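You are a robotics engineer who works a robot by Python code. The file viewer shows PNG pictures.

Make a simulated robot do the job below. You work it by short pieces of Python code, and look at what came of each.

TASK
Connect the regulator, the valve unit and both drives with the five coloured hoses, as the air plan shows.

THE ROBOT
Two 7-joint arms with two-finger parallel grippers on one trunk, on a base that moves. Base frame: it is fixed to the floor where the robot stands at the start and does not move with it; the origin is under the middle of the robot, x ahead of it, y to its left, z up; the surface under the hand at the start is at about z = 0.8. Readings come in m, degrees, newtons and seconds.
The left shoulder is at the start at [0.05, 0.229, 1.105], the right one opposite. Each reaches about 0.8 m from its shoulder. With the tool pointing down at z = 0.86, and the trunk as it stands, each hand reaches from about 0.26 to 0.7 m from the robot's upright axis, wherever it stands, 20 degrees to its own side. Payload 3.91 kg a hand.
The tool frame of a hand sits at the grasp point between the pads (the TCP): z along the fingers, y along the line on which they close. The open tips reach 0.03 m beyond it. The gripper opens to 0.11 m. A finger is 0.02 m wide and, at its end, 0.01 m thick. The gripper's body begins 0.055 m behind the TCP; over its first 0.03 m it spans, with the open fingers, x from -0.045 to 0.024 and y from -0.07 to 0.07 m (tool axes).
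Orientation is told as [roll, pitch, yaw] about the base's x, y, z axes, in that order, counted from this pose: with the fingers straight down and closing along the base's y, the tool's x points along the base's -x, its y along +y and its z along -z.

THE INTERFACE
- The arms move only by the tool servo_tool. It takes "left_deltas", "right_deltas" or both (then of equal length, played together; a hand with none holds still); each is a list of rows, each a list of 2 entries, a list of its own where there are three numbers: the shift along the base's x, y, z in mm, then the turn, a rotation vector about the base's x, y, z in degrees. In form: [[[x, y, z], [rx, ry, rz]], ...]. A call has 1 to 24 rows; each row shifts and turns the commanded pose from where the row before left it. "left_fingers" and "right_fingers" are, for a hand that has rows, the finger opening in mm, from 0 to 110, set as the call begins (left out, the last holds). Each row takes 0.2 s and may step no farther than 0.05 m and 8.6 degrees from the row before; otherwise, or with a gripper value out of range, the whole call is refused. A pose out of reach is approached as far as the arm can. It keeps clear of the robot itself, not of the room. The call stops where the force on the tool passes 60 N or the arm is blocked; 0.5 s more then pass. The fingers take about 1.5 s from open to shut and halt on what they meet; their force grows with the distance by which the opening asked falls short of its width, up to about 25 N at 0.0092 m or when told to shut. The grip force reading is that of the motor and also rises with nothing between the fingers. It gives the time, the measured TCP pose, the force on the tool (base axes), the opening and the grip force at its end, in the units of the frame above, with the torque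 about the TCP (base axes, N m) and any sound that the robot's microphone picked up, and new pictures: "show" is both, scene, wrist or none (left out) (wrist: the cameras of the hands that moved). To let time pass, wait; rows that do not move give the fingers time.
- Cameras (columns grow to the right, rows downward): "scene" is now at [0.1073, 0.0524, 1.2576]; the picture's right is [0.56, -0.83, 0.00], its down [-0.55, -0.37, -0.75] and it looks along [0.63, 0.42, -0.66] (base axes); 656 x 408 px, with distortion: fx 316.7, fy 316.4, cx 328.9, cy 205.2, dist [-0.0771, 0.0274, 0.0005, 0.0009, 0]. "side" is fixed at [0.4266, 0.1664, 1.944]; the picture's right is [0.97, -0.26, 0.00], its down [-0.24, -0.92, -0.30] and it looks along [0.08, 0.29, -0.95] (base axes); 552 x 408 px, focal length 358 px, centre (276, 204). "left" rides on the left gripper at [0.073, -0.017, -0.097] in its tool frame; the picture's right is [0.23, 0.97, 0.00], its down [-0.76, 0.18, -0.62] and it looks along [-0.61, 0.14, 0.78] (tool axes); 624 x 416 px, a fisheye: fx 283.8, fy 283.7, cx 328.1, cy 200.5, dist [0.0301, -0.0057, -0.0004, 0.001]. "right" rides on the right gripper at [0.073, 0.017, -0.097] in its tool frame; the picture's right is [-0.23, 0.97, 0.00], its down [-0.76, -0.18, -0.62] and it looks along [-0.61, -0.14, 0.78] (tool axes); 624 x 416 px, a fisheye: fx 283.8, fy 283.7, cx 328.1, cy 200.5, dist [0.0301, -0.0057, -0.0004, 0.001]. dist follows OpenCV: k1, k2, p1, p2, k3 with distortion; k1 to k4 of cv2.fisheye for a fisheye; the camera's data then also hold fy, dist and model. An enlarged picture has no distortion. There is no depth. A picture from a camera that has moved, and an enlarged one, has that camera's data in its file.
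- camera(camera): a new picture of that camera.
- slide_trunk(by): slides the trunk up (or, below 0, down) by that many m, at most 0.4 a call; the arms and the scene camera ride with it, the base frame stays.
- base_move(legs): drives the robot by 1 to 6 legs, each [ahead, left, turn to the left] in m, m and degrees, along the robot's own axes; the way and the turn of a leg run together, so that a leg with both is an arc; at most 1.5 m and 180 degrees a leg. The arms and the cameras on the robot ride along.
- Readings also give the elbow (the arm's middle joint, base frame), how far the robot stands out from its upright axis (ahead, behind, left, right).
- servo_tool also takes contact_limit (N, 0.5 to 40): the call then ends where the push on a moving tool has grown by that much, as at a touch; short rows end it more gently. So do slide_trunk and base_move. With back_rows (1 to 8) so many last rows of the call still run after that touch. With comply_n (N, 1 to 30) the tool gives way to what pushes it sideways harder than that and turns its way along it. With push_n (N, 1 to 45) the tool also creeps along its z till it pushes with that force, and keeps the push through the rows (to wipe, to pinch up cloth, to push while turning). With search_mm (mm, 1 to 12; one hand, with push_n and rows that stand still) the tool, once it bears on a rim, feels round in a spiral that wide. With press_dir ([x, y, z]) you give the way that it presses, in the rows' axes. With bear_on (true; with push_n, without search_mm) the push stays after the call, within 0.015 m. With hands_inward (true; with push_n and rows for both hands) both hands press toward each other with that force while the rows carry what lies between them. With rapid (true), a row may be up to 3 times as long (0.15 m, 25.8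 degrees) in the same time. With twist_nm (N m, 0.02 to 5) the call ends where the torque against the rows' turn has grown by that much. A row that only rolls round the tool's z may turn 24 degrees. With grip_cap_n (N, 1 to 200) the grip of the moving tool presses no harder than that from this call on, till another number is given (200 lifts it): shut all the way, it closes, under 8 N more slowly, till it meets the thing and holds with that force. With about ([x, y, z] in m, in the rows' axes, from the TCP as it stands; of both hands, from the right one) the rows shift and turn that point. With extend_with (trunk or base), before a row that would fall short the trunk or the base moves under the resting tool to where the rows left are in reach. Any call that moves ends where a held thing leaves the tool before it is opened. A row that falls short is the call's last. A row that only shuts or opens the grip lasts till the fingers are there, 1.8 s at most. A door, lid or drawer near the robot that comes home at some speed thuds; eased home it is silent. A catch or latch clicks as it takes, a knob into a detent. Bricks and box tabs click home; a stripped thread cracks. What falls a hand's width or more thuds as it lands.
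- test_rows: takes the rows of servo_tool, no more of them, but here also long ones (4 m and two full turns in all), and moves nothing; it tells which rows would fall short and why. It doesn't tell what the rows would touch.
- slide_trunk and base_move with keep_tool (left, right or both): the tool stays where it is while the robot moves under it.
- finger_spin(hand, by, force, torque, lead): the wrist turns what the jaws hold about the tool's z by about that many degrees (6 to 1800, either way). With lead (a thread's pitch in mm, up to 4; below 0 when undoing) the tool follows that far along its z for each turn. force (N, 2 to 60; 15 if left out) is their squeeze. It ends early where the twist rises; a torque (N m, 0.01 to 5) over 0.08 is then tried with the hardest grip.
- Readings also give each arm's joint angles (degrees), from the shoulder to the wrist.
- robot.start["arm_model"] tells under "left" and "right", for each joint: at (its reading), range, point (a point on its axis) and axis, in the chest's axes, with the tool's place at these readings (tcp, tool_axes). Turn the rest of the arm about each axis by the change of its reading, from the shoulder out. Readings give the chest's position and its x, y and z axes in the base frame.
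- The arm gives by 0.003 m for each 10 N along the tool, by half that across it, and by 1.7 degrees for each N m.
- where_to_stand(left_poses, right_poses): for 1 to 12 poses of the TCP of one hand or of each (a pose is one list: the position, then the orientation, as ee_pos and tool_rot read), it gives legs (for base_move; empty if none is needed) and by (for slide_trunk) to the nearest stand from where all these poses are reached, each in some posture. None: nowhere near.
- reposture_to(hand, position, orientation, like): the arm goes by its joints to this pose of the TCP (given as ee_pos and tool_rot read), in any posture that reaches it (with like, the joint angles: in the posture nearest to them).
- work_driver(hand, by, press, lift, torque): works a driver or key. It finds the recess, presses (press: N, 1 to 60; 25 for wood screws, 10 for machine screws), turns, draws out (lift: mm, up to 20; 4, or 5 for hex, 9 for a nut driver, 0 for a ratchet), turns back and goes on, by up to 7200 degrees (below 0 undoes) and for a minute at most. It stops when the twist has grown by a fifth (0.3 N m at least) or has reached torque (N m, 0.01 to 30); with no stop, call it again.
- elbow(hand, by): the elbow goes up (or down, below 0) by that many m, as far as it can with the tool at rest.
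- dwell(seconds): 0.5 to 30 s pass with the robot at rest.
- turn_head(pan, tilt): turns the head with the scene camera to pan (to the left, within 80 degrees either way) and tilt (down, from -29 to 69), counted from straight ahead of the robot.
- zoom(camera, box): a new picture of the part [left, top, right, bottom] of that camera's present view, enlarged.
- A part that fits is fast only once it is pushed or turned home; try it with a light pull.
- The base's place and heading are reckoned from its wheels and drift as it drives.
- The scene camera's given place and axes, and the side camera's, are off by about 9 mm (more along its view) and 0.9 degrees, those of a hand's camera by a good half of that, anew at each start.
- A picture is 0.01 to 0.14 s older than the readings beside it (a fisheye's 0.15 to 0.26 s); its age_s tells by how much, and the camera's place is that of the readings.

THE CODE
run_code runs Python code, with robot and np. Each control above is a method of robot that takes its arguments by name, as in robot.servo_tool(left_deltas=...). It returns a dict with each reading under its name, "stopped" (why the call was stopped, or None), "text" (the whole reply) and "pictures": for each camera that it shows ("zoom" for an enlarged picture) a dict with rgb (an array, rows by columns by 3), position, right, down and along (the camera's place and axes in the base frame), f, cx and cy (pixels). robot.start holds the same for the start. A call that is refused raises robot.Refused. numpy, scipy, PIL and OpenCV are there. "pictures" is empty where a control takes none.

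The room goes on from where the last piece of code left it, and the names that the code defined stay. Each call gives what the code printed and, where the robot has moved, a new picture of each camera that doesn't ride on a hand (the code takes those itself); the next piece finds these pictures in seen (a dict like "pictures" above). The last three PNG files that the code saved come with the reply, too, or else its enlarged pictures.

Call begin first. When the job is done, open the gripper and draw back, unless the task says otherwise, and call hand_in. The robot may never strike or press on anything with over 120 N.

Request:
begin()

```text
The code runs in /workdir/runs/start0.
time_s: 0.0
left_ee_pos: [0.2815, 0.4102, 1.1918]
left_tool_rot: [0.0, -0.1, 0.1]
left_contact_force: [-0.2, 0.1, -0.1]
left_ft_torque: [0.0, 0.02, -0.03]
left_gripper_width: 0.11
left_grip_force: 0.0
left_joint angles: [19.2, 122.1, 11.0, 105.0, 130.1, -109.2, 19.7]
left_elbow: [0.0164, 0.4897, 1.2714]
right_ee_pos: [0.4153, 0.0247, 1.1157]
right_tool_rot: [0.0, -0.1, 0.1]
right_contact_force: [0.0, -0.9, 0.1]
right_ft_torque: [0.03, -0.02, -0.03]
right_gripper_width: 0.1104
right_grip_force: 0.1
right_joint angles: [103.3, 6.0, -69.4, 81.7, -79.2, 113.2, -99.7]
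right_elbow: [0.3466, -0.2414, 1.1818]
trunk travel left (down, up): [-0.325, 0.178]
robot x, y, heading: [-0.0038, 0.003, -0.1]
stands out: [0.461, 0.295, 0.56, 0.308]
chest position: [0.0, -0.0007, 1.1041]
chest axes: [[1.0, 0.0, 0.0], [0.0, 1.0, 0.0], [0.0, 0.0, 1.0]]
head pan, tilt: [33.9, 41.1]
at 0 s; pictures: scene, side
```

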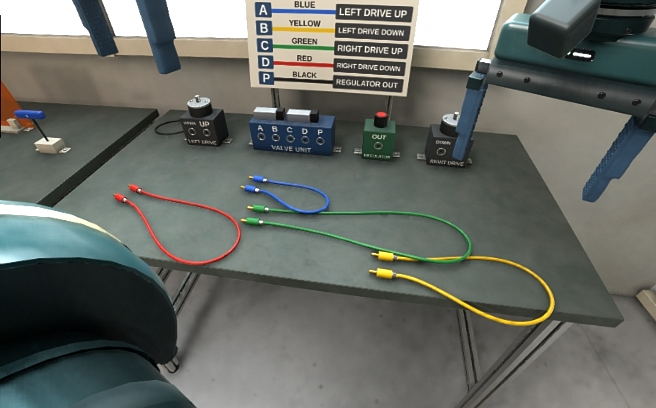

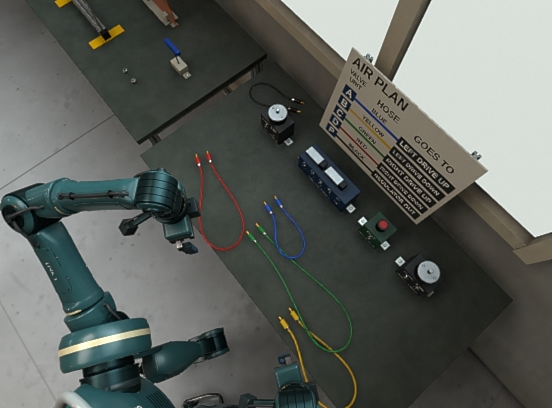

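```python
print(robot.start.keys())
for k,v in robot.start['pictures'].items():
    print(k,{a:b for a,b in v.items() if a!='rgb'})
print(robot.start['arm_model'])
r=robot.zoom(camera='side',box=[300,30,500,230])
r=robot.zoom(camera='scene',box=[150,70,350,190])
r=robot.zoom(camera='scene',box=[320,70,520,190])
print(r['text'])
```

```text
dict_keys(['stopped', 'text', 'time_s', 'left_ee_pos', 'left_tool_rot', 'left_contact_force', 'left_ft_torque', 'left_gripper_width', 'left_grip_force', 'left_joint angles', 'left_elbow', 'right_ee_pos', 'right_tool_rot', 'right_contact_force', 'right_ft_torque', 'right_gripper_width', 'right_grip_force', 'right_joint angles', 'right_elbow', 'trunk travel left (down, up)', 'robot x, y, heading', 'stands out', 'chest position', 'chest axes', 'head pan, tilt', 'pictures', 'arm_model'])
scene {'position': array([0.1073, 0.0524, 1.2576]), 'right': array([ 0.5575, -0.8302,  0.    ]), 'down': array([-0.5458, -0.3666, -0.7535]), 'along': array([ 0.6255,  0.4201, -0.6575]), 'f': 316.7, 'cx': 328.9, 'cy': 205.2, 'fy': 316.4, 'dist': array([-0.0771,  0.0274,  0.0005,  0.0009,  0.    ]), 'model': 'radial', 'age_s': 0.046}
right {'position': array([0.3424, 0.0427, 1.2108]), 'right': array([ 2.259e-01,  9.741e-01, -3.000e-04]), 'down': array([ 0.7604, -0.1762,  0.6251]), 'along': array([ 0.6089, -0.1415, -0.7806]), 'f': 283.8, 'cx': 328.1, 'cy': 200.5, 'fy': 283.7, 'dist': array([ 0.0301, -0.0057, -0.0004,  0.001 ]), 'model': 'fisheye', 'age_s': 0.169}
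left {'position': array([0.2095, 0.392 , 1.2878]), 'right': array([-2.287e-01,  9.735e-01,  2.000e-04]), 'down': array([0.7611, 0.1787, 0.6235]), 'along': array([ 0.6069,  0.1427, -0.7818]), 'f': 283.8, 'cx': 328.1, 'cy': 200.5, 'fy': 283.7, 'dist': array([ 0.0301, -0.0057, -0.0004,  0.001 ]), 'model': 'fisheye', 'age_s': 0.191}
side {'position': array([0.4266, 0.1664, 1.944 ]), 'right': array([ 0.9668, -0.2554,  0.    ]), 'down': array([-0.2434, -0.9216, -0.3023]), 'along': array([ 0.0772,  0.2923, -0.9532]), 'f': 358.1, 'cx': 276.0, 'cy': 204.0, 'age_s': 0.018}
{'left': {'at': [19.17, 122.14, 11.02, 104.98, 130.06, -109.16, 19.67], 'range': [[-66.0, 170.0], [-23.0, 147.0], [-147.0, 147.0], [2.0, 144.0], [-164.0, 164.0], [-115.0, 115.0], [-172.0, 172.0]], 'point': [[0.05, 0.1646, 0.0], [0.05, 0.229, 0.0], [0.0338, 0.3077, 0.0467], [0.0133, 0.4895, 0.1653], [0.0999, 0.4748, 0.209], [0.2813, 0.4102, 0.2762], [0.2814, 0.4102, 0.2212]], 'axis': [[0.0, -1.0, 0.0], [0.9446, 0.0, 0.3283], [0.1747, -0.8467, -0.5025], [0.4534, 0.5222, -0.7223], [-0.8895, 0.3171, -0.3291], [-0.3356, -0.942, -0.0008], [-0.0011, -0.0004, 1.0]], 'slides': [False, False, False, False, False, False, False], 'tcp': [0.2815, 0.4102, 0.0862], 'tool_axes': [[-1.0, -0.0011, -0.0011], [-0.0011, 1.0, 0.0004], [0.0011, 0.0004, -1.0]]}, 'right': {'at': [103.29, 5.99, -69.36, 81.69, -79.25, 113.21, -99.68], 'range': [[-66.0, 170.0], [-23.0, 147.0], [-147.0, 147.0], [2.0, 144.0], [-164.0, 164.0], [-115.0, 115.0], [-172.0, 172.0]], 'point': [[0.05, -0.1646, 0.0], [0.05, -0.229, 0.0], [0.14, -0.2387, 0.0213], [0.3503, -0.2427, 0.0782], [0.3842, -0.1605, 0.1195], [0.4156, 0.0243, 0.2], [0.4157, 0.0243, 0.145]], 'axis': [[0.0, -1.0, 0.0], [0.2298, 0.0, -0.9732], [0.9679, -0.1044, 0.2286], [-0.2509, -0.3505, 0.9023],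 [0.1538, 0.9059, 0.3947], [-0.9858, 0.1682, -0.0019], [0.002, 0.0002, -1.0]], 'slides': [False, False, False, False, False, False, False], 'tcp': [0.416, 0.0243, 0.01], 'tool_axes': [[-1.0, 0.0, -0.002], [0.0, 1.0, 0.0002], [0.002, 0.0002, -1.0]]}}
3.17 times; it has an f, cx and cy of its own
at 0 s; pictures: 002_zoom.png, 003_zoom.png, 004_zoom.png
```

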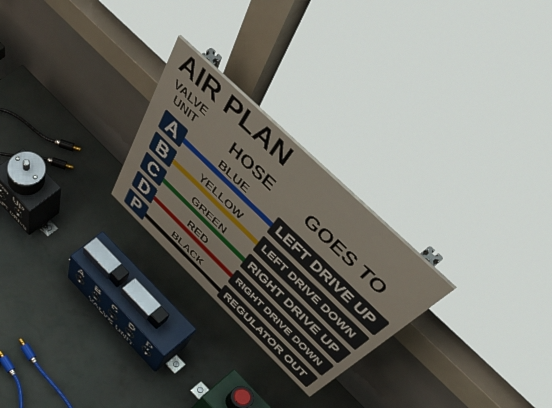

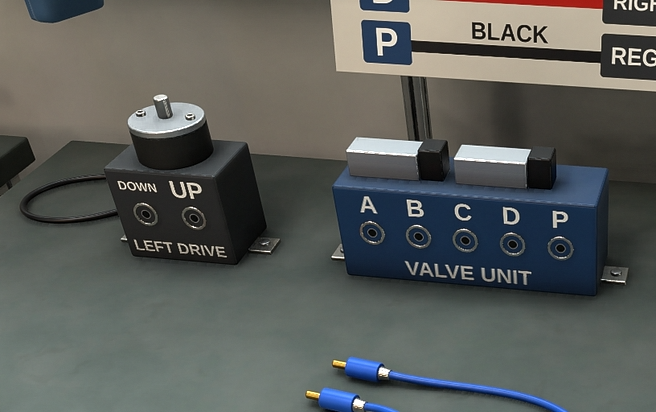

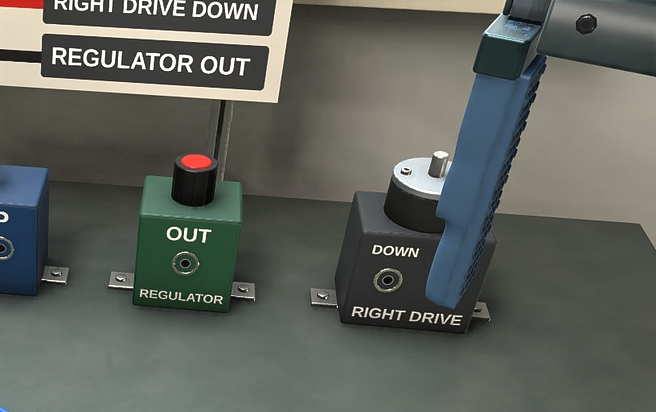

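```python
import cv2, time
from PIL import Image
from scipy.spatial.transform import Rotation as Rot
np.set_printoptions(precision=4,suppress=True,linewidth=160)
def K(p): return np.array([[p['f'],0,p['cx']],[0,p.get('fy',p['f']),p['cy']],[0,0,1.]])
def Rc(p): return np.array([p['right'],p['down'],p['along']]).T
def ray(p,uv):
    pt=np.array(uv,float).reshape(1,1,2)
    m=p.get('model')
    if m=='fisheye': n=cv2.fisheye.undistortPoints(pt,K(p),np.array(p['dist']))
    elif m=='radial': n=cv2.undistortPoints(pt,K(p),np.array(p['dist']))
    else: n=cv2.undistortPoints(pt,K(p),None)
    d=Rc(p)@np.array([n[0,0,0],n[0,0,1],1.]); return np.array(p['position'],float),d/np.linalg.norm(d)
def proj(p,X):
    X=np.atleast_2d(np.array(X,float)); c=(X-np.array(p['position']))@Rc(p)
    m=p.get('model'); z=np.zeros(3)
    if m=='fisheye': o=cv2.fisheye.projectPoints(c.reshape(-1,1,3),z,z,K(p),np.array(p['dist']))[0]
    elif m=='radial': o=cv2.projectPoints(c,z,z,K(p),np.array(p['dist']))[0]
    else: o=cv2.projectPoints(c,z,z,K(p),None)[0]
    return o.reshape(-1,2).squeeze()
def onz(p,uv,z):
    o,d=ray(p,uv); return o+d*(z-o[2])/d[2]
def tri(*obs):
    A=np.zeros((3,3));b=np.zeros(3);R=[]
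    for p,uv in obs:
        o,d=ray(p,uv);M=np.eye(3)-np.outer(d,d);A+=M;b+=M@o;R.append((M,o))
    X=np.linalg.solve(A,b); return X,np.array([np.linalg.norm(M@(X-o)) for M,o in R])
def save(p,name,box=None,s=2):
    im=Image.fromarray(p['rgb'])
    if box: im=im.crop(box)
    im=im.resize((int(im.width*s),int(im.height*s)),Image.LANCZOS); im.save(name+'.png')
S0=robot.start['pictures']['scene']; D0=robot.start['pictures']['side']
save(S0,'s0'); save(D0,'d0'); save(robot.start['pictures']['left'],'l0')
for n,a,b in [('red1',(113,195),(196,153)),('red2',(129,186),(208,151)),('blue1',(249,176),(275,196)),('blue2',(241,186),(264,201)),('gr1',(247,207),(257,223)),('gr2',(241,220),(247,231)),('y1',(371,254),(289,307)),('y2',(370,271),(279,317)),('tablecornerR',(623,322),(400,440)),('tblback',(518,134),(513,299)),('regtop',(381,114),(383,224))]:
    print(n,*tri((S0,a),(D0,b)),onz(S0,a,0.8))
```

```text
red1 [0.2905 0.7702 0.808 ] [0.0068 0.0068] [0.2887 0.7893 0.8   ]
red2 [0.3315 0.7675 0.809 ] [0.0083 0.0083] [0.3301 0.7897 0.8   ]
blue1 [0.5164 0.5477 0.8131] [0.0086 0.0086] [0.5237 0.5703 0.8   ]
blue2 [0.478  0.5389 0.8113] [0.0065 0.0065] [0.4838 0.5572 0.8   ]
gr1 [0.4356 0.4739 0.8094] [0.009 0.009] [0.4374 0.4908 0.8   ]
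gr2 [0.3984 0.4551 0.8105] [0.008 0.008] [0.4005 0.4716 0.8   ]
y1 [0.47   0.1931 0.805 ] [0.0076 0.0076] [0.4711 0.2018 0.8   ]
y2 [0.4324 0.1739 0.8088] [0.0089 0.0089] [0.4354 0.1846 0.8   ]
tablecornerR [ 0.7062 -0.2811  0.6639] [0.0007 0.0007] [ 0.5689 -0.2041  0.8   ]
tblback [1.1478 0.0403 0.7996] [0.0081 0.0081] [1.1436 0.0484 0.8   ]
regtop [0.7973 0.3491 0.9141] [0.0087 0.0087] [1.0222 0.4584 0.8   ]
at 0 s; pictures: s0.png, d0.png, l0.png
```

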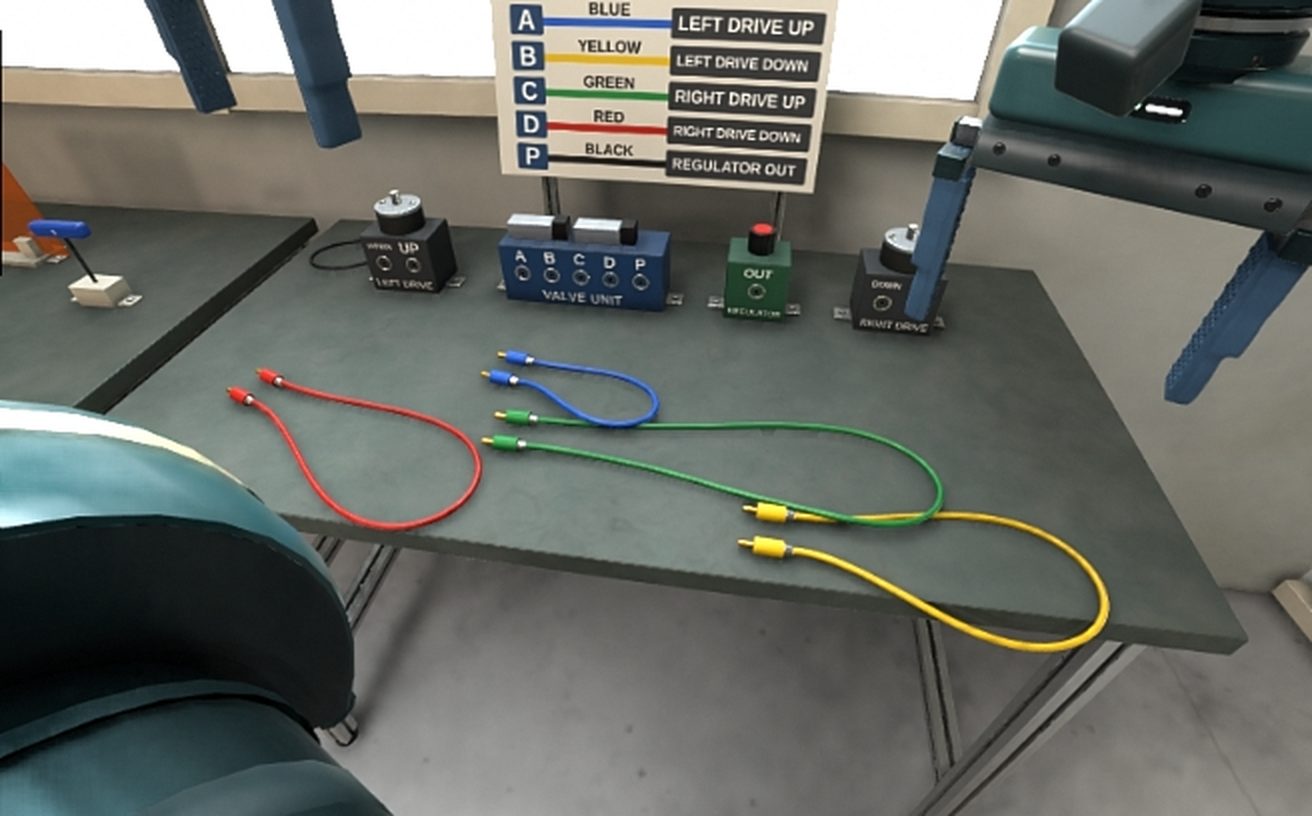

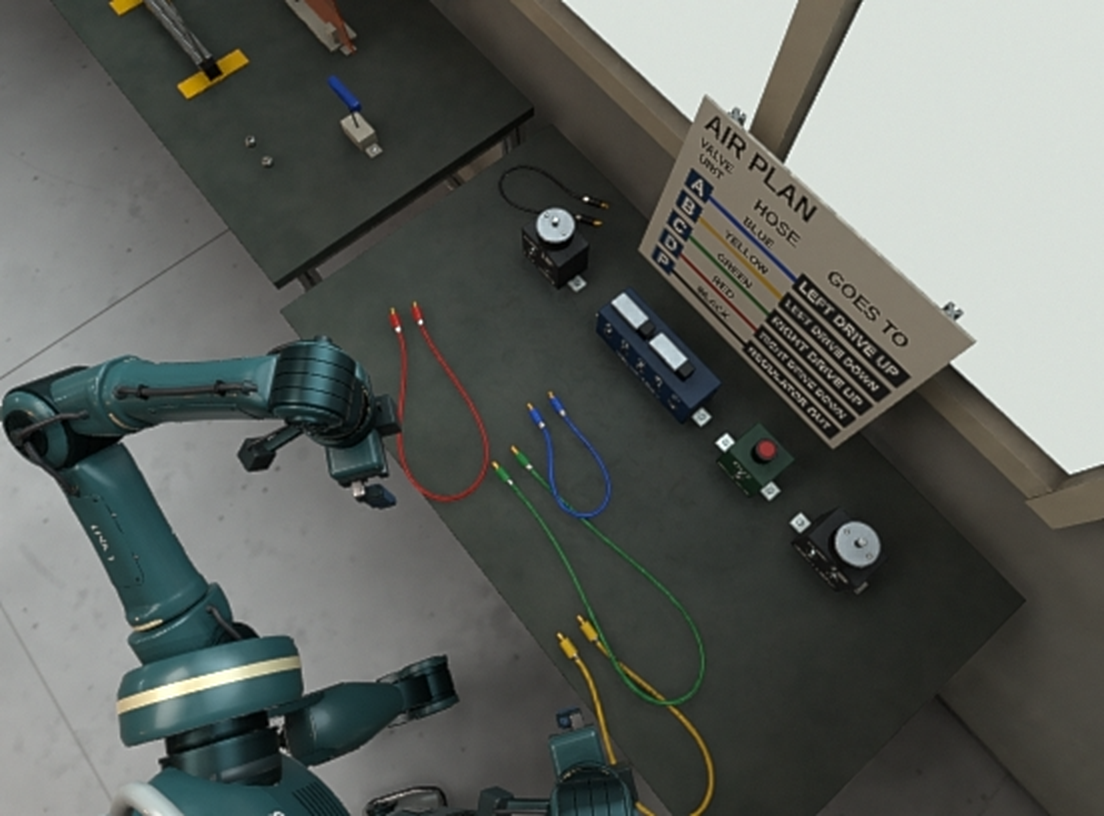

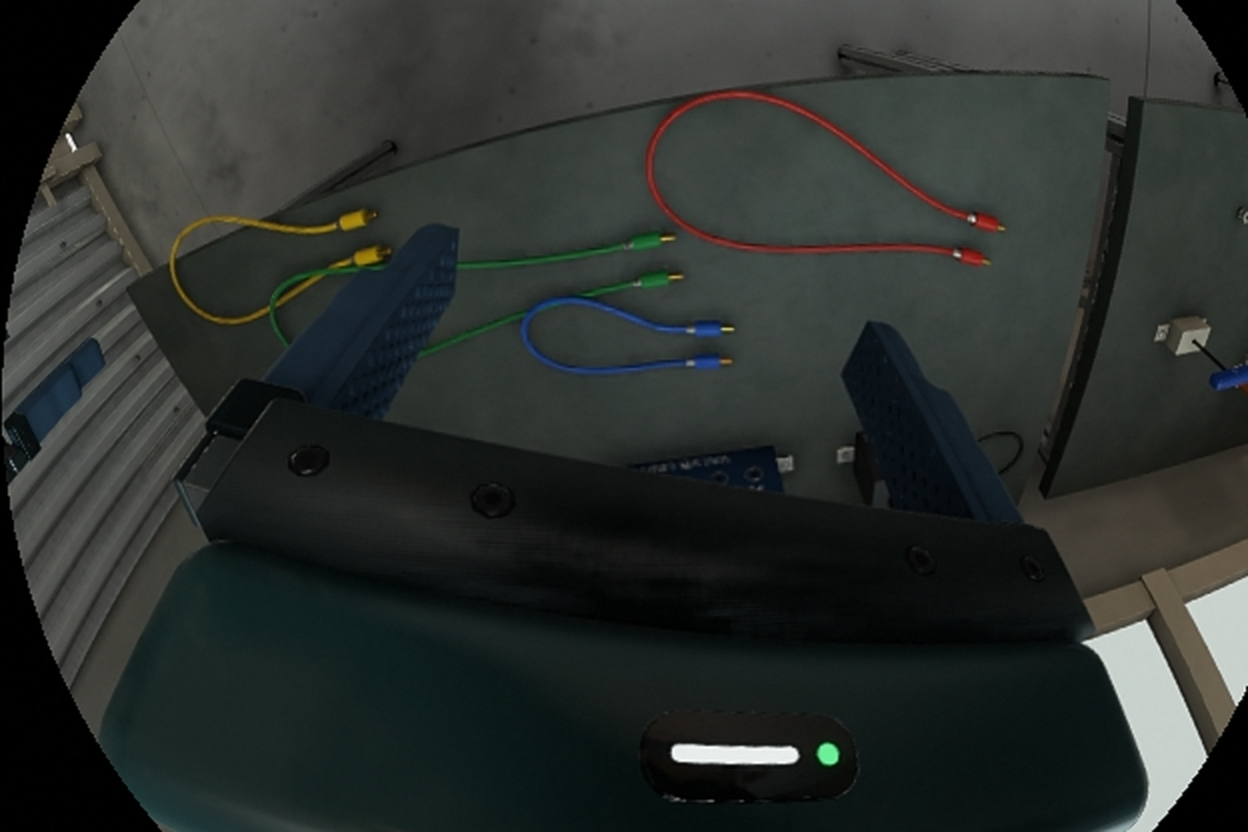

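```python
for n,a in [('FL',(140,157)),('BL',(275,62)),('BR',(512,300)),('e1',(230,264)),('e2',(300,361))]:
    print(n,onz(D0,a,0.8))
for n,a in [('FR',(623,319)),('BR',(516,135)),('BL',(168,110)),('e1',(320,282)),('e2',(160,260))]:
    print(n,onz(S0,a,0.8))
for n,a in [('LDbl',(186,143)),('LDbr',(219,146)),('Vbl',(254,149)),('Vbr',(332,155)),('Rbl',(362,157)),('Rbr',(392,160)),('RDbl',(426,163)),('RDbr',(465,167))]:
    print(n,onz(S0,a,0.8))
r=robot.zoom(camera='side',box=[230,60,330,160])
r=robot.zoom(camera='scene',box=[225,165,325,235])
r=robot.zoom(camera='scene',box=[350,230,450,300])
```

```text
FL [0.1035 0.8054 0.8   ]
BL [0.6614 1.0703 0.8   ]
BR [1.1446 0.0303 0.8   ]
e1 [0.3266 0.3609 0.8   ]
e2 [0.4638 0.0306 0.8   ]
FR [ 0.5752 -0.2043  0.8   ]
BR [1.1328 0.0525 0.8   ]
BL [0.6496 1.0942 0.8   ]
e1 [0.3666 0.2451 0.8   ]
e2 [0.237  0.5203 0.8   ]
LDbl [0.5396 0.8435 0.8   ]
LDbr [0.5812 0.7472 0.8   ]
Vbl [0.6241 0.6509 0.8   ]
Vbr [0.7181 0.4526 0.8   ]
Rbl [0.7546 0.3807 0.8   ]
Rbr [0.7865 0.3078 0.8   ]
RDbl [0.8241 0.2276 0.8   ]
RDbr [0.8646 0.1361 0.8   ]
at 0 s; pictures: 005_zoom.png, 006_zoom.png, 007_zoom.png
```

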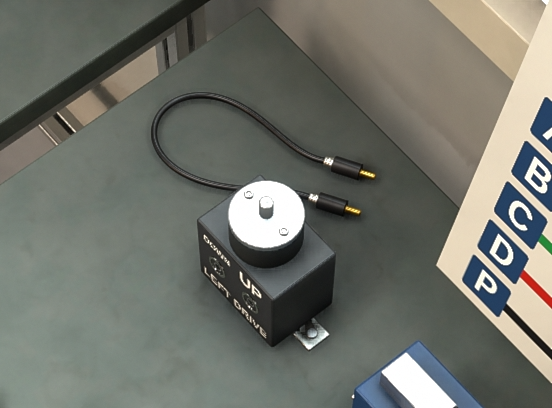

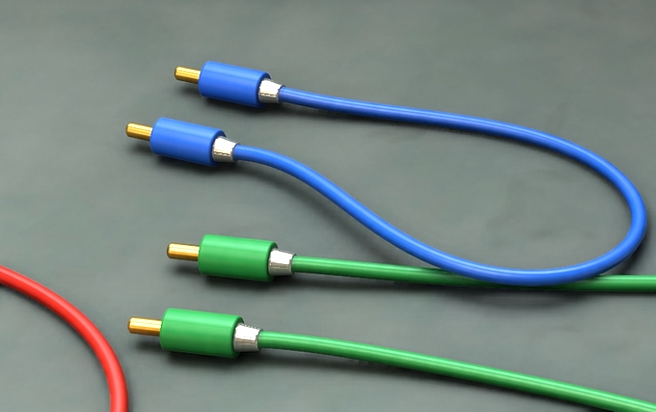

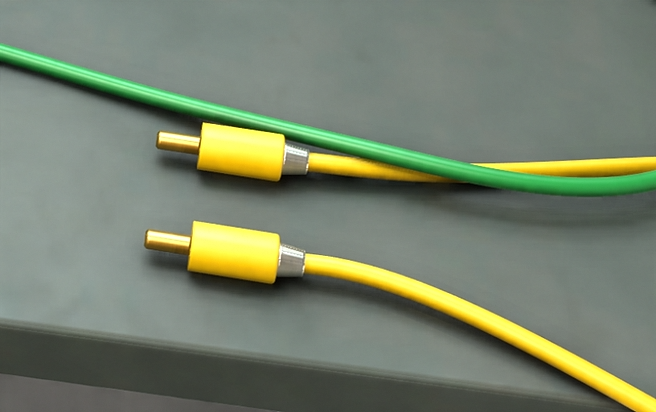

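```python
r=robot.turn_head(pan=10,tilt=69); save(r['pictures']['scene'],'a')
Sdown=r['pictures']['scene']
r=robot.camera(camera='right'); save(r['pictures']['right'],'b')
print(r['text'])
```

```text
taken
at 1 s; pictures: scene, side, a.png, b.png
```

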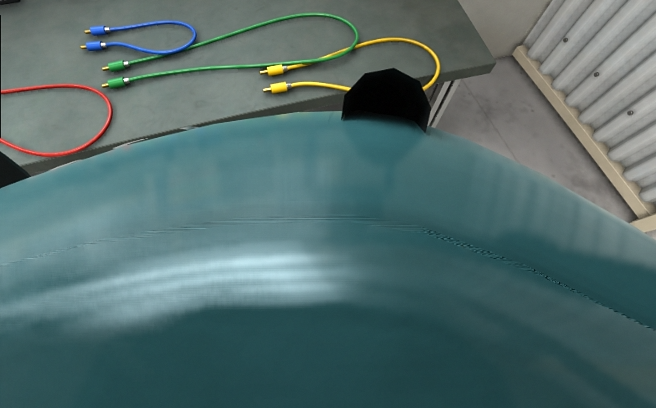

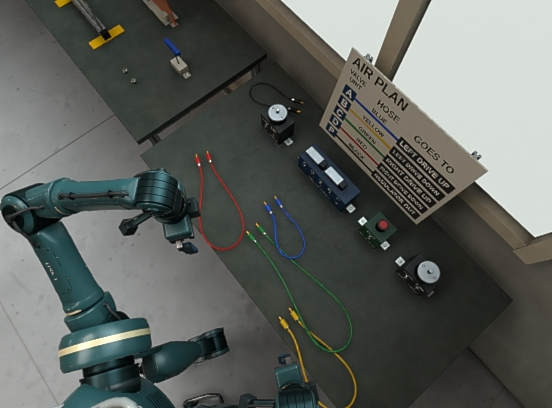

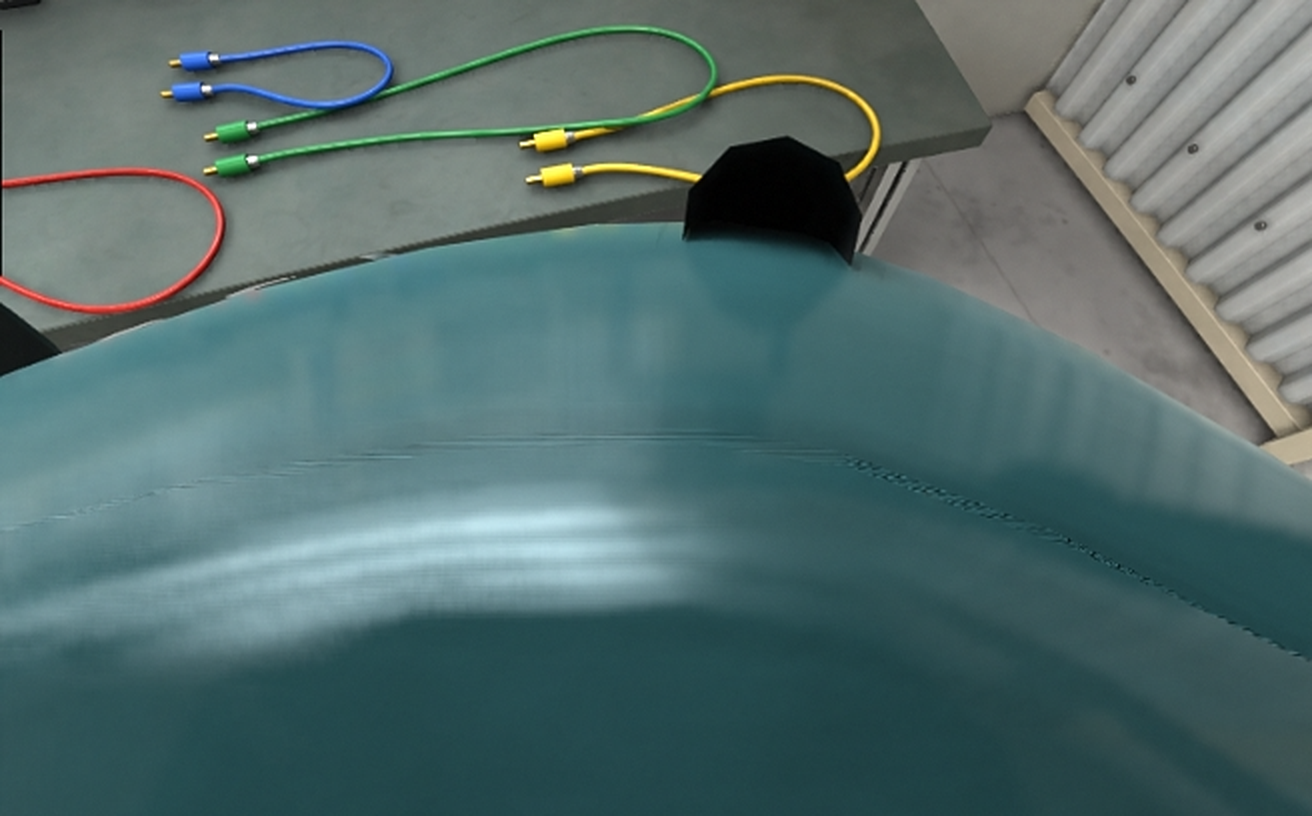

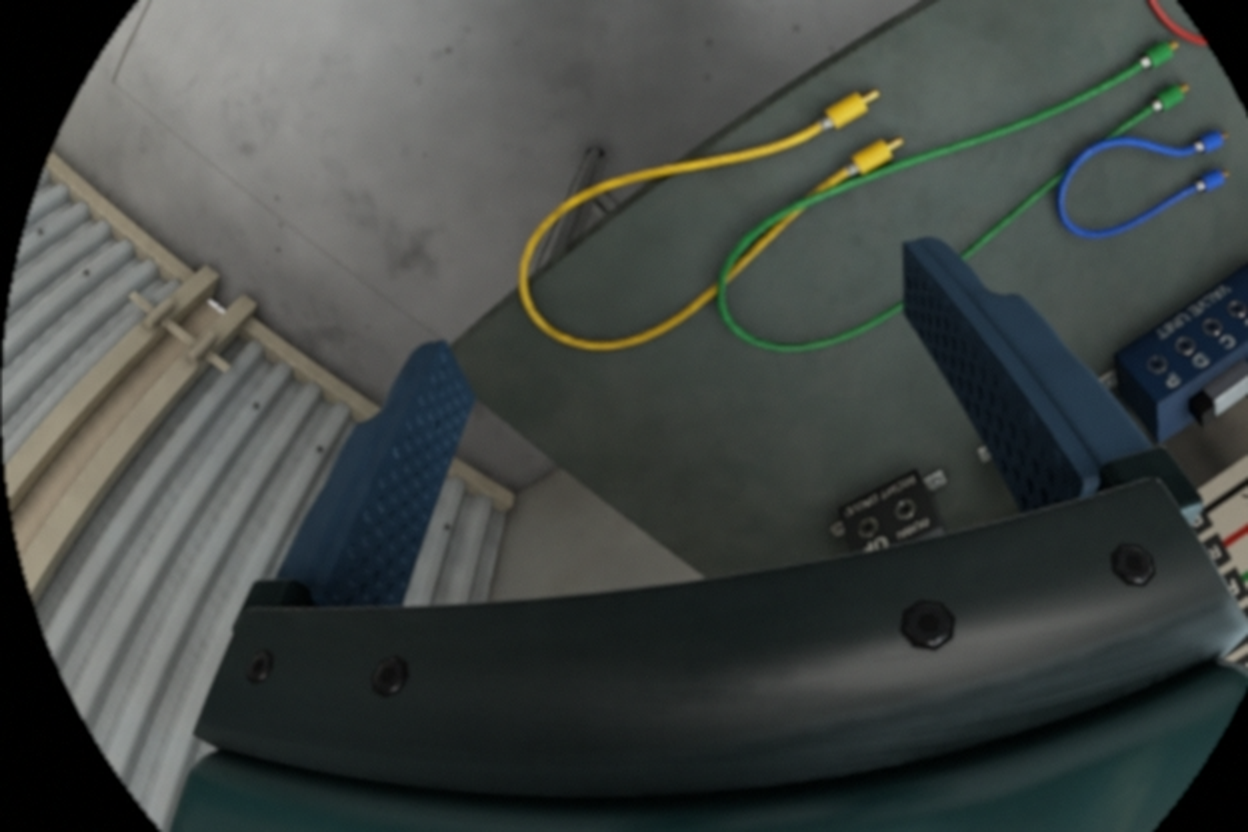

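```python
R0=np.diag([-1.,1,-1])
def Rtool(rpy): return Rot.from_euler('xyz',rpy,degrees=True).as_matrix()@R0
def rpy_of(R): return Rot.from_matrix(R@R0).as_euler('xyz',degrees=True)
ST={}
def upd(r):
    for k,v in r.items():
        if k not in('pictures','text'): ST[k]=v
    return r
upd(robot.start)
def pose(h): return np.array(ST[h+'_ee_pos'],float),Rtool(ST[h+'_tool_rot'])
def rows_between(p0,Ra,p1,Rb,step=0.03,rstep=7.,nmin=1):
    dp=np.array(p1)-p0; rv=Rot.from_matrix(Rb@Ra.T).as_rotvec(degrees=True)
    n=int(max(nmin,np.ceil(np.linalg.norm(dp)/step),np.ceil(np.linalg.norm(rv)/rstep)))
    return [[(dp*1000/n).tolist(),(rv/n).tolist()] for _ in range(n)]
def stat(h,r=None):
    print(h,'p',np.array(ST[h+'_ee_pos']),'rot',ST[h+'_tool_rot'],'F',ST[h+'_contact_force'],'T',ST[h+'_ft_torque'],'w',ST[h+'_gripper_width'],'g',ST[h+'_grip_force'],'q',ST[h+'_joint angles'],'stop',ST.get('stopped'))
def servo(h,rows,fingers=None,**kw):
    a={h+'_deltas':rows}
    if fingers is not None: a[h+'_fingers']=fingers
    r=upd(robot.servo_tool(**a,**kw)); 
    ex=[l for l in r['text'].split('\n') if not any(l.startswith(s) for s in('time_s','left_','right_','trunk travel','robot x','stands out','chest','head pan'))]
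    if ex and any(e.strip() for e in ex): print('>>',' | '.join(ex))
    return r
def goto(h,p,rpy=None,fingers=None,step=0.03,rstep=7.,quiet=False,**kw):
    p0,Ra=pose(h); Rb=Ra if rpy is None else (Rtool(rpy) if np.ndim(rpy)==1 else rpy)
    rows=rows_between(p0,Ra,p,Rb,step,rstep)
    for i in range(0,len(rows),24):
        r=servo(h,rows[i:i+24],fingers,**kw)
        if r['stopped']: break
    if not quiet: stat(h)
    return r
def cam(c): return robot.camera(camera=c)['pictures'][c]
upd(robot.turn_head(pan=25,tilt=40))
r=goto('left',[0.28,0.41,1.12],[0,0,-110])
print(r['text'])
Lb=cam('left'); save(Lb,'a')
```

```text
>> left joints allow a turn about the tool's z of: [90.0, -280.0]
left p [0.2798 0.411  1.1202] rot [0.2, 0.0, -110.3] F [-0.1, -0.2, 0.1] T [-0.03, 0.01, 0.01] w 0.11 g 0.0 q [27.8, 115.8, -2.4, 116.0, 123.4, -102.5, -87.4] stop None
time_s: 6.2
left_ee_pos: [0.2798, 0.411, 1.1202]
left_tool_rot: [0.2, 0.0, -110.3]
left_contact_force: [-0.1, -0.2, 0.1]
left_ft_torque: [-0.03, 0.01, 0.01]
left_gripper_width: 0.11
left_grip_force: 0.0
left_joint angles: [27.8, 115.8, -2.4, 116.0, 123.4, -102.5, -87.4]
left_elbow: [0.0034, 0.5086, 1.2316]
right_ee_pos: [0.4153, 0.0248, 1.1157]
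right_tool_rot: [0.0, -0.1, 0.1]
right_contact_force: [0.8, -0.7, -0.3]
right_ft_torque: [0.03, -0.02, 0.01]
right_gripper_width: 0.1104
right_grip_force: 0.1
right_joint angles: [103.3, 6.0, -69.4, 81.7, -79.2, 113.2, -99.7]
right_elbow: [0.3466, -0.2414, 1.1818]
left joints allow a turn about the tool's z of: [90.0, -280.0]
trunk travel left (down, up): [-0.325, 0.178]
robot x, y, heading: [-0.0038, 0.003, -0.1]
stands out: [0.461, 0.295, 0.579, 0.308]
chest position: [0.0, -0.0007, 1.1039]
chest axes: [[1.0, 0.0, 0.0], [0.0, 1.0, -0.0001], [0.0, 0.0001, 1.0]]
head pan, tilt: [25.0, 40.0]
at 6 s; pictures: scene, side, a.png
```

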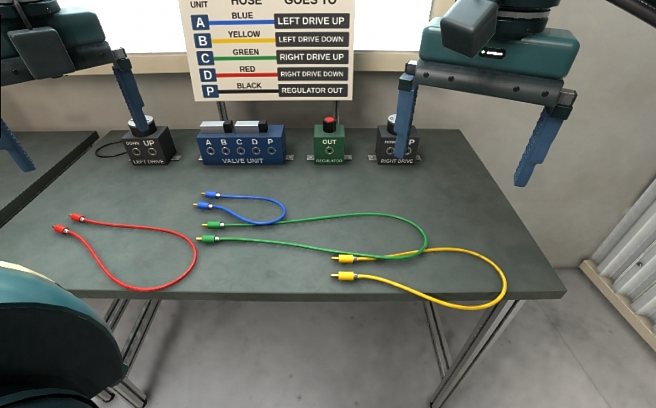

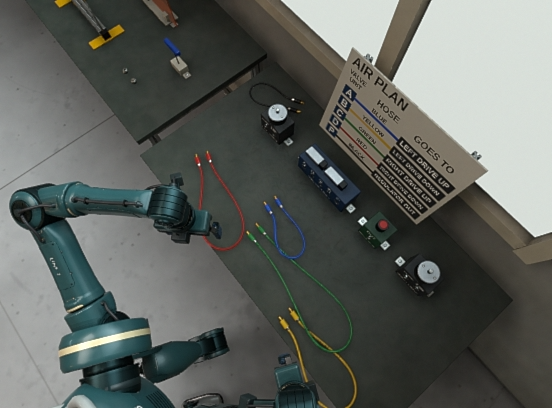

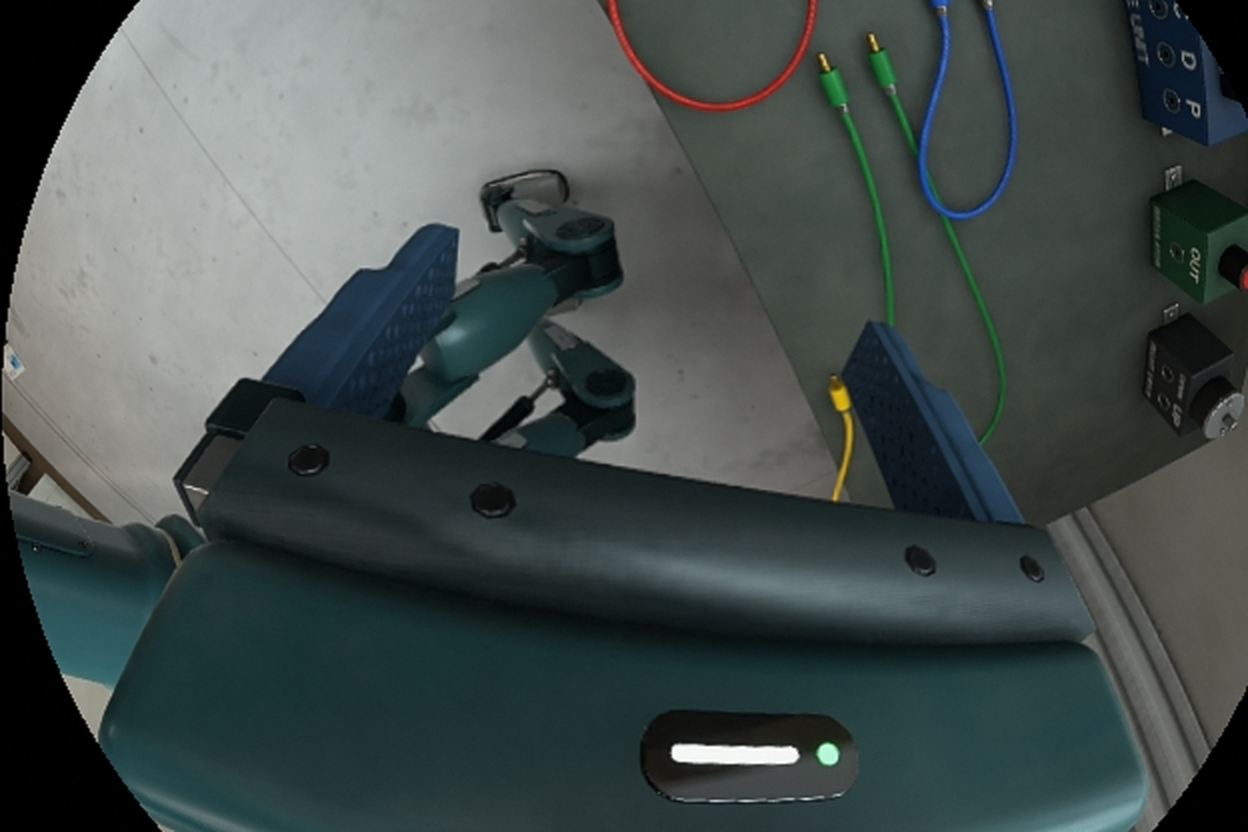

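```python
for rpy,p in (([0,-35,-100],[0.25,0.40,1.0]),):
    p0,Ra=pose('left'); rows=rows_between(p0,Ra,p,Rtool(rpy),0.05,8)
    print(robot.test_rows(left_deltas=rows)['text'])
r=goto('left',[0.25,0.40,1.0],[0,-35,-100])
Lc=cam('left'); save(Lc,'a')
```

```text
every row is in reach
>> left joints allow a turn about the tool's z of: [80.0, -290.0]
left p [0.2505 0.3987 0.9986] rot [-0.1, -35.0, -99.8] F [0.1, -1.0, -0.1] T [0.01, 0.0, 0.0] w 0.11 g 0.1 q [46.5, 115.7, -51.3, 116.1, 139.9, -85.2, -98.8] stop None
at 8 s; pictures: scene, side, a.png
```

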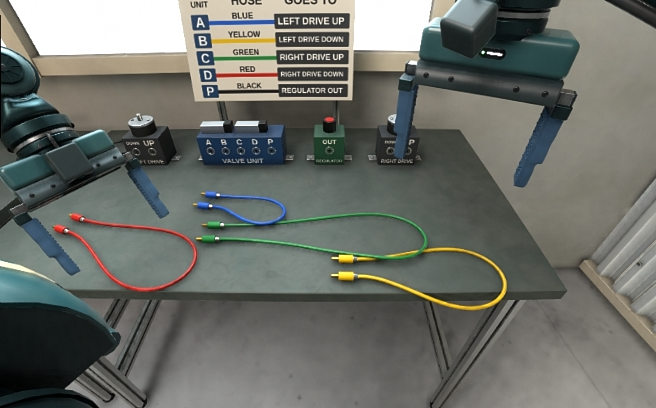

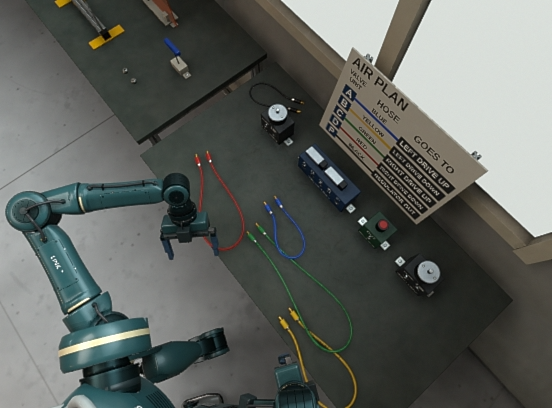

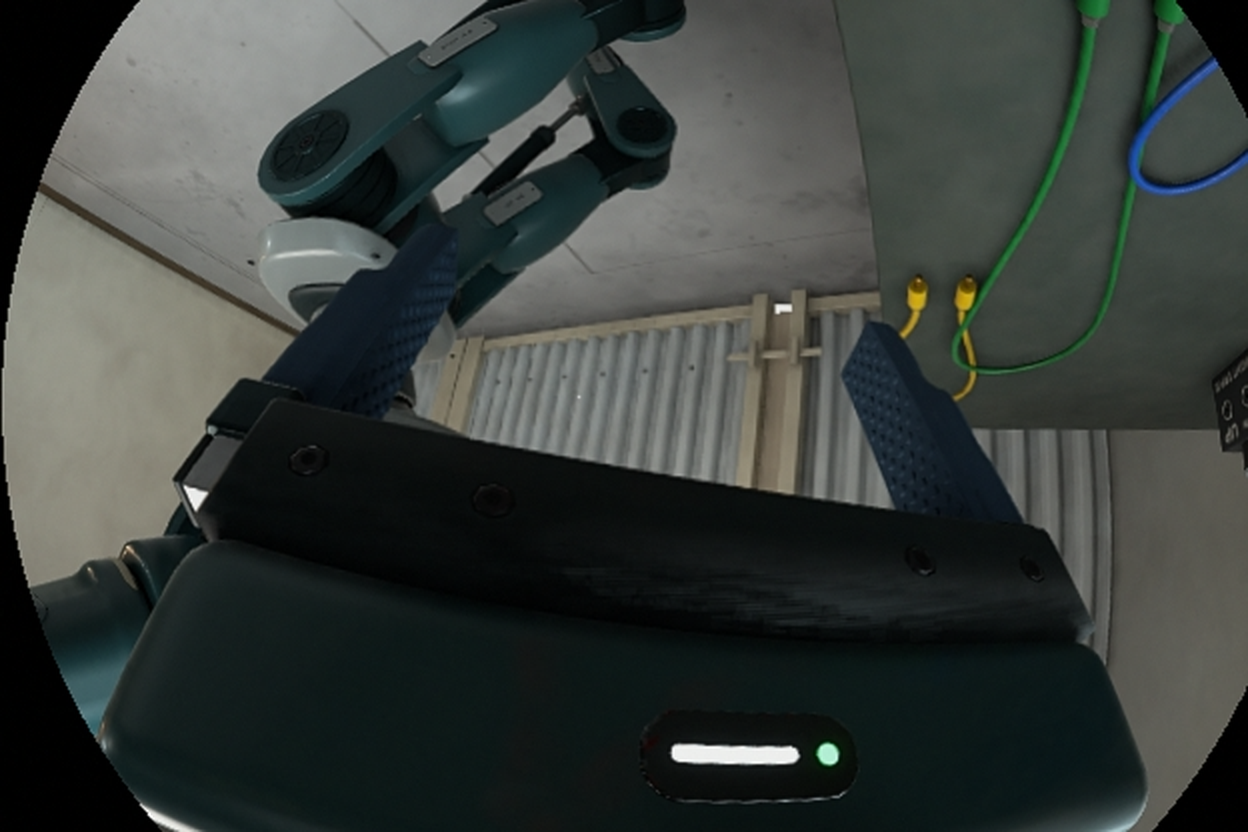

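```python
print(onz(seen['scene'],(140,402),0.0),onz(seen['scene'],(447,388),0.0))
r=goto('left',[0.33,0.33,1.06],[0,-15,0])
r=goto('right',[0.36,-0.25,1.06],[0,-15,0])
r=upd(robot.base_move(legs=[[0,0,25.1],[0,0.25,0],[0.18,0,0]])); print(r['text'])
r=upd(robot.turn_head(pan=0,tilt=42))
```

```text
[0.1722 0.8278 0.    ] [ 0.6997 -0.1737  0.    ]
>> left joints allow a turn about the tool's z of: [210.0, -150.0]
left p [0.3276 0.3307 1.0618] rot [-0.2, -15.1, 0.3] F [-0.2, -0.2, 0.3] T [-0.01, 0.01, 0.02] w 0.11 g 0.1 q [14.9, 132.8, -3.0, 131.4, 123.4, -61.2, 31.8] stop None
>> right joints allow a turn about the tool's z of: [290.0, -50.0]
right p [ 0.3613 -0.2497  1.0587] rot [-0.1, -15.1, -0.1] F [0.3, 0.3, 0.2] T [0.02, 0.07, 0.0] w 0.1104 g 0.0 q [107.9, 66.7, -78.8, 129.6, -80.4, 99.8, -116.2] stop None
time_s: 19.2
left_ee_pos: [0.2228, 0.7401, 1.0616]
left_tool_rot: [-0.1, -14.9, 24.7]
left_contact_force: [0.1, 0.4, -0.6]
left_ft_torque: [0.06, -0.02, -0.03]
left_gripper_width: 0.11
left_grip_force: 0.1
left_joint angles: [14.9, 132.7, -3.0, 131.4, 123.4, -61.2, 31.6]
left_elbow: [-0.1132, 0.7207, 1.3129]
right_ee_pos: [0.4906, 0.2251, 1.0583]
right_tool_rot: [0.0, -15.0, 24.4]
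right_contact_force: [0.1, 0.6, -0.9]
right_ft_torque: [-0.03, 0.05, -0.01]
right_gripper_width: 0.1104
right_grip_force: 0.1
right_joint angles: [107.9, 66.6, -78.9, 129.6, -80.3, 99.9, -116.0]
right_elbow: [0.4354, -0.0834, 1.1529]
trunk travel left (down, up): [-0.325, 0.178]
robot x, y, heading: [0.0561, 0.2987, 24.4]
stands out: [0.389, 0.295, 0.531, 0.568]
chest position: [0.0598, 0.3016, 1.1045]
chest axes: [[0.9098, 0.415, -0.0004], [-0.415, 0.9098, 0.0], [0.0004, 0.0002, 1.0]]
head pan, tilt: [25.0, 40.0]
at 20 s; pictures: scene, side
```

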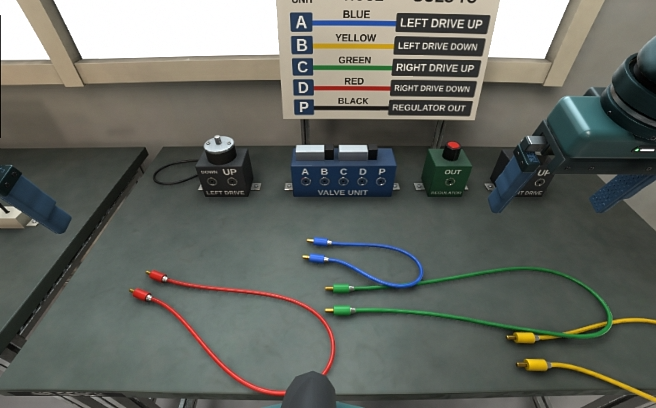

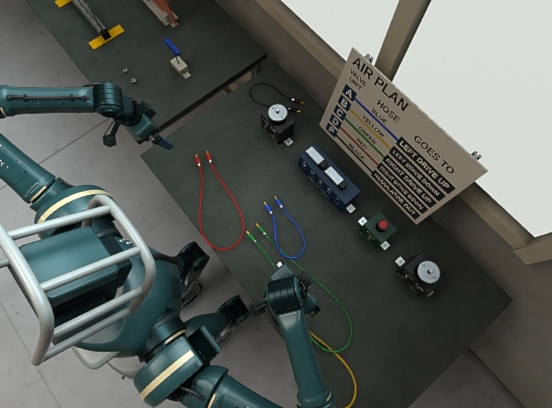

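```python
TH=25.0
RT=Rot.from_euler('z',TH,degrees=True).as_matrix()
def W(u,v,z): return RT@np.array([u,v,z],float)
def Tb(p): return RT.T@np.array(p,float)
def O(pitch=-20,yaw=0,roll=0): return [roll,pitch,yaw+TH]
SH={}
def shot(c,name=None,box=None):
    r=robot.camera(camera=c) if box is None else robot.zoom(camera=c,box=[int(round(b)) for b in box])
    p=dict(r['pictures'][c if box is None else 'zoom']); p['cam']=c
    if c in('left','right'): p['tp'],p['tR']=pose(c)
    if name: SH[name]=p
    return p
def zoomat(c,X,half=52,name=None):
    f=shot(c); uv=proj(f,X); H,Wd=f['rgb'].shape[:2]; hy=half*H/Wd
    cx=np.clip(uv[0],half,Wd-half); cy=np.clip(uv[1],hy,H-hy)
    return shot(c,name,[cx-half,cy-hy,cx+half,cy+hy])
goto('right',W(0.52,-0.15,1.06),O(-15))
goto('left',W(0.70,0.24,0.92),O(-25))
p=shot('left','c0'); save(p,'a')
print({k:v for k,v in p.items() if k!='rgb'})
z=zoomat('left',W(0.84,0.215,0.85),110,'z0'); save(z,'b')
print({k:v for k,v in z.items() if k!='rgb'})
```

```text
>> right joints allow a turn about the tool's z of: [320.0, -20.0]
right p [0.5357 0.0815 1.0597] rot [0.3, -15.1, 25.0] F [-0.2, 0.4, -0.1] T [-0.02, 0.03, -0.03] w 0.1104 g 0.1 q [104.6, 91.2, -75.0, 123.1, -81.7, 101.9, -147.6] stop None
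>> left hand out of reach, approached as far as the arm can: row 10 (row 10: joint 1, 2 at its end (1 is at the shoulder); short by 0.013 m and 0.0 degrees) | left joints allow a turn about the tool's z of: [250.0, -80.0]
left p [0.4328 0.5839 0.9647] rot [-0.4, -21.9, 25.0] F [0.2, -0.9, 0.1] T [0.01, -0.02, -0.01] w 0.11 g 0.1 q [-66.5, 146.6, 70.2, 115.3, 82.8, -72.1, 83.1] stop None
{'position': array([0.3461, 0.5259, 1.0273]), 'right': array([-0.5986,  0.7959, -0.0911]), 'down': array([0.3525, 0.3638, 0.8622]), 'along': array([ 0.7193,  0.484 , -0.4984]), 'f': 283.8, 'cx': 328.1, 'cy': 200.5, 'fy': 283.7, 'dist': array([ 0.0301, -0.0057, -0.0004,  0.001 ]), 'model': 'fisheye', 'age_s': 0.209, 'cam': 'left', 'tp': array([0.4328, 0.5839, 0.9647]), 'tR': array([[-0.8409, -0.4202,  0.341 ],
       [-0.3921,  0.9074,  0.1513],
       [-0.373 , -0.0065, -0.9278]])}
{'position': array([0.3461, 0.5259, 1.0273]), 'right': array([-0.5986,  0.7959, -0.0911]), 'down': array([0.3525, 0.3638, 0.8622]), 'along': array([ 0.7193,  0.484 , -0.4984]), 'f': 582.9, 'cx': 659.0, 'cy': 381.2, 'age_s': 0.209, 'cam': 'left', 'tp': array([0.4328, 0.5839, 0.9647]), 'tR': array([[-0.8409, -0.4202,  0.341 ],
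       [-0.3921,  0.9074,  0.1513],
       [-0.373 , -0.0065, -0.9278]])}
at 24 s; pictures: scene, side, a.png, b.png
```

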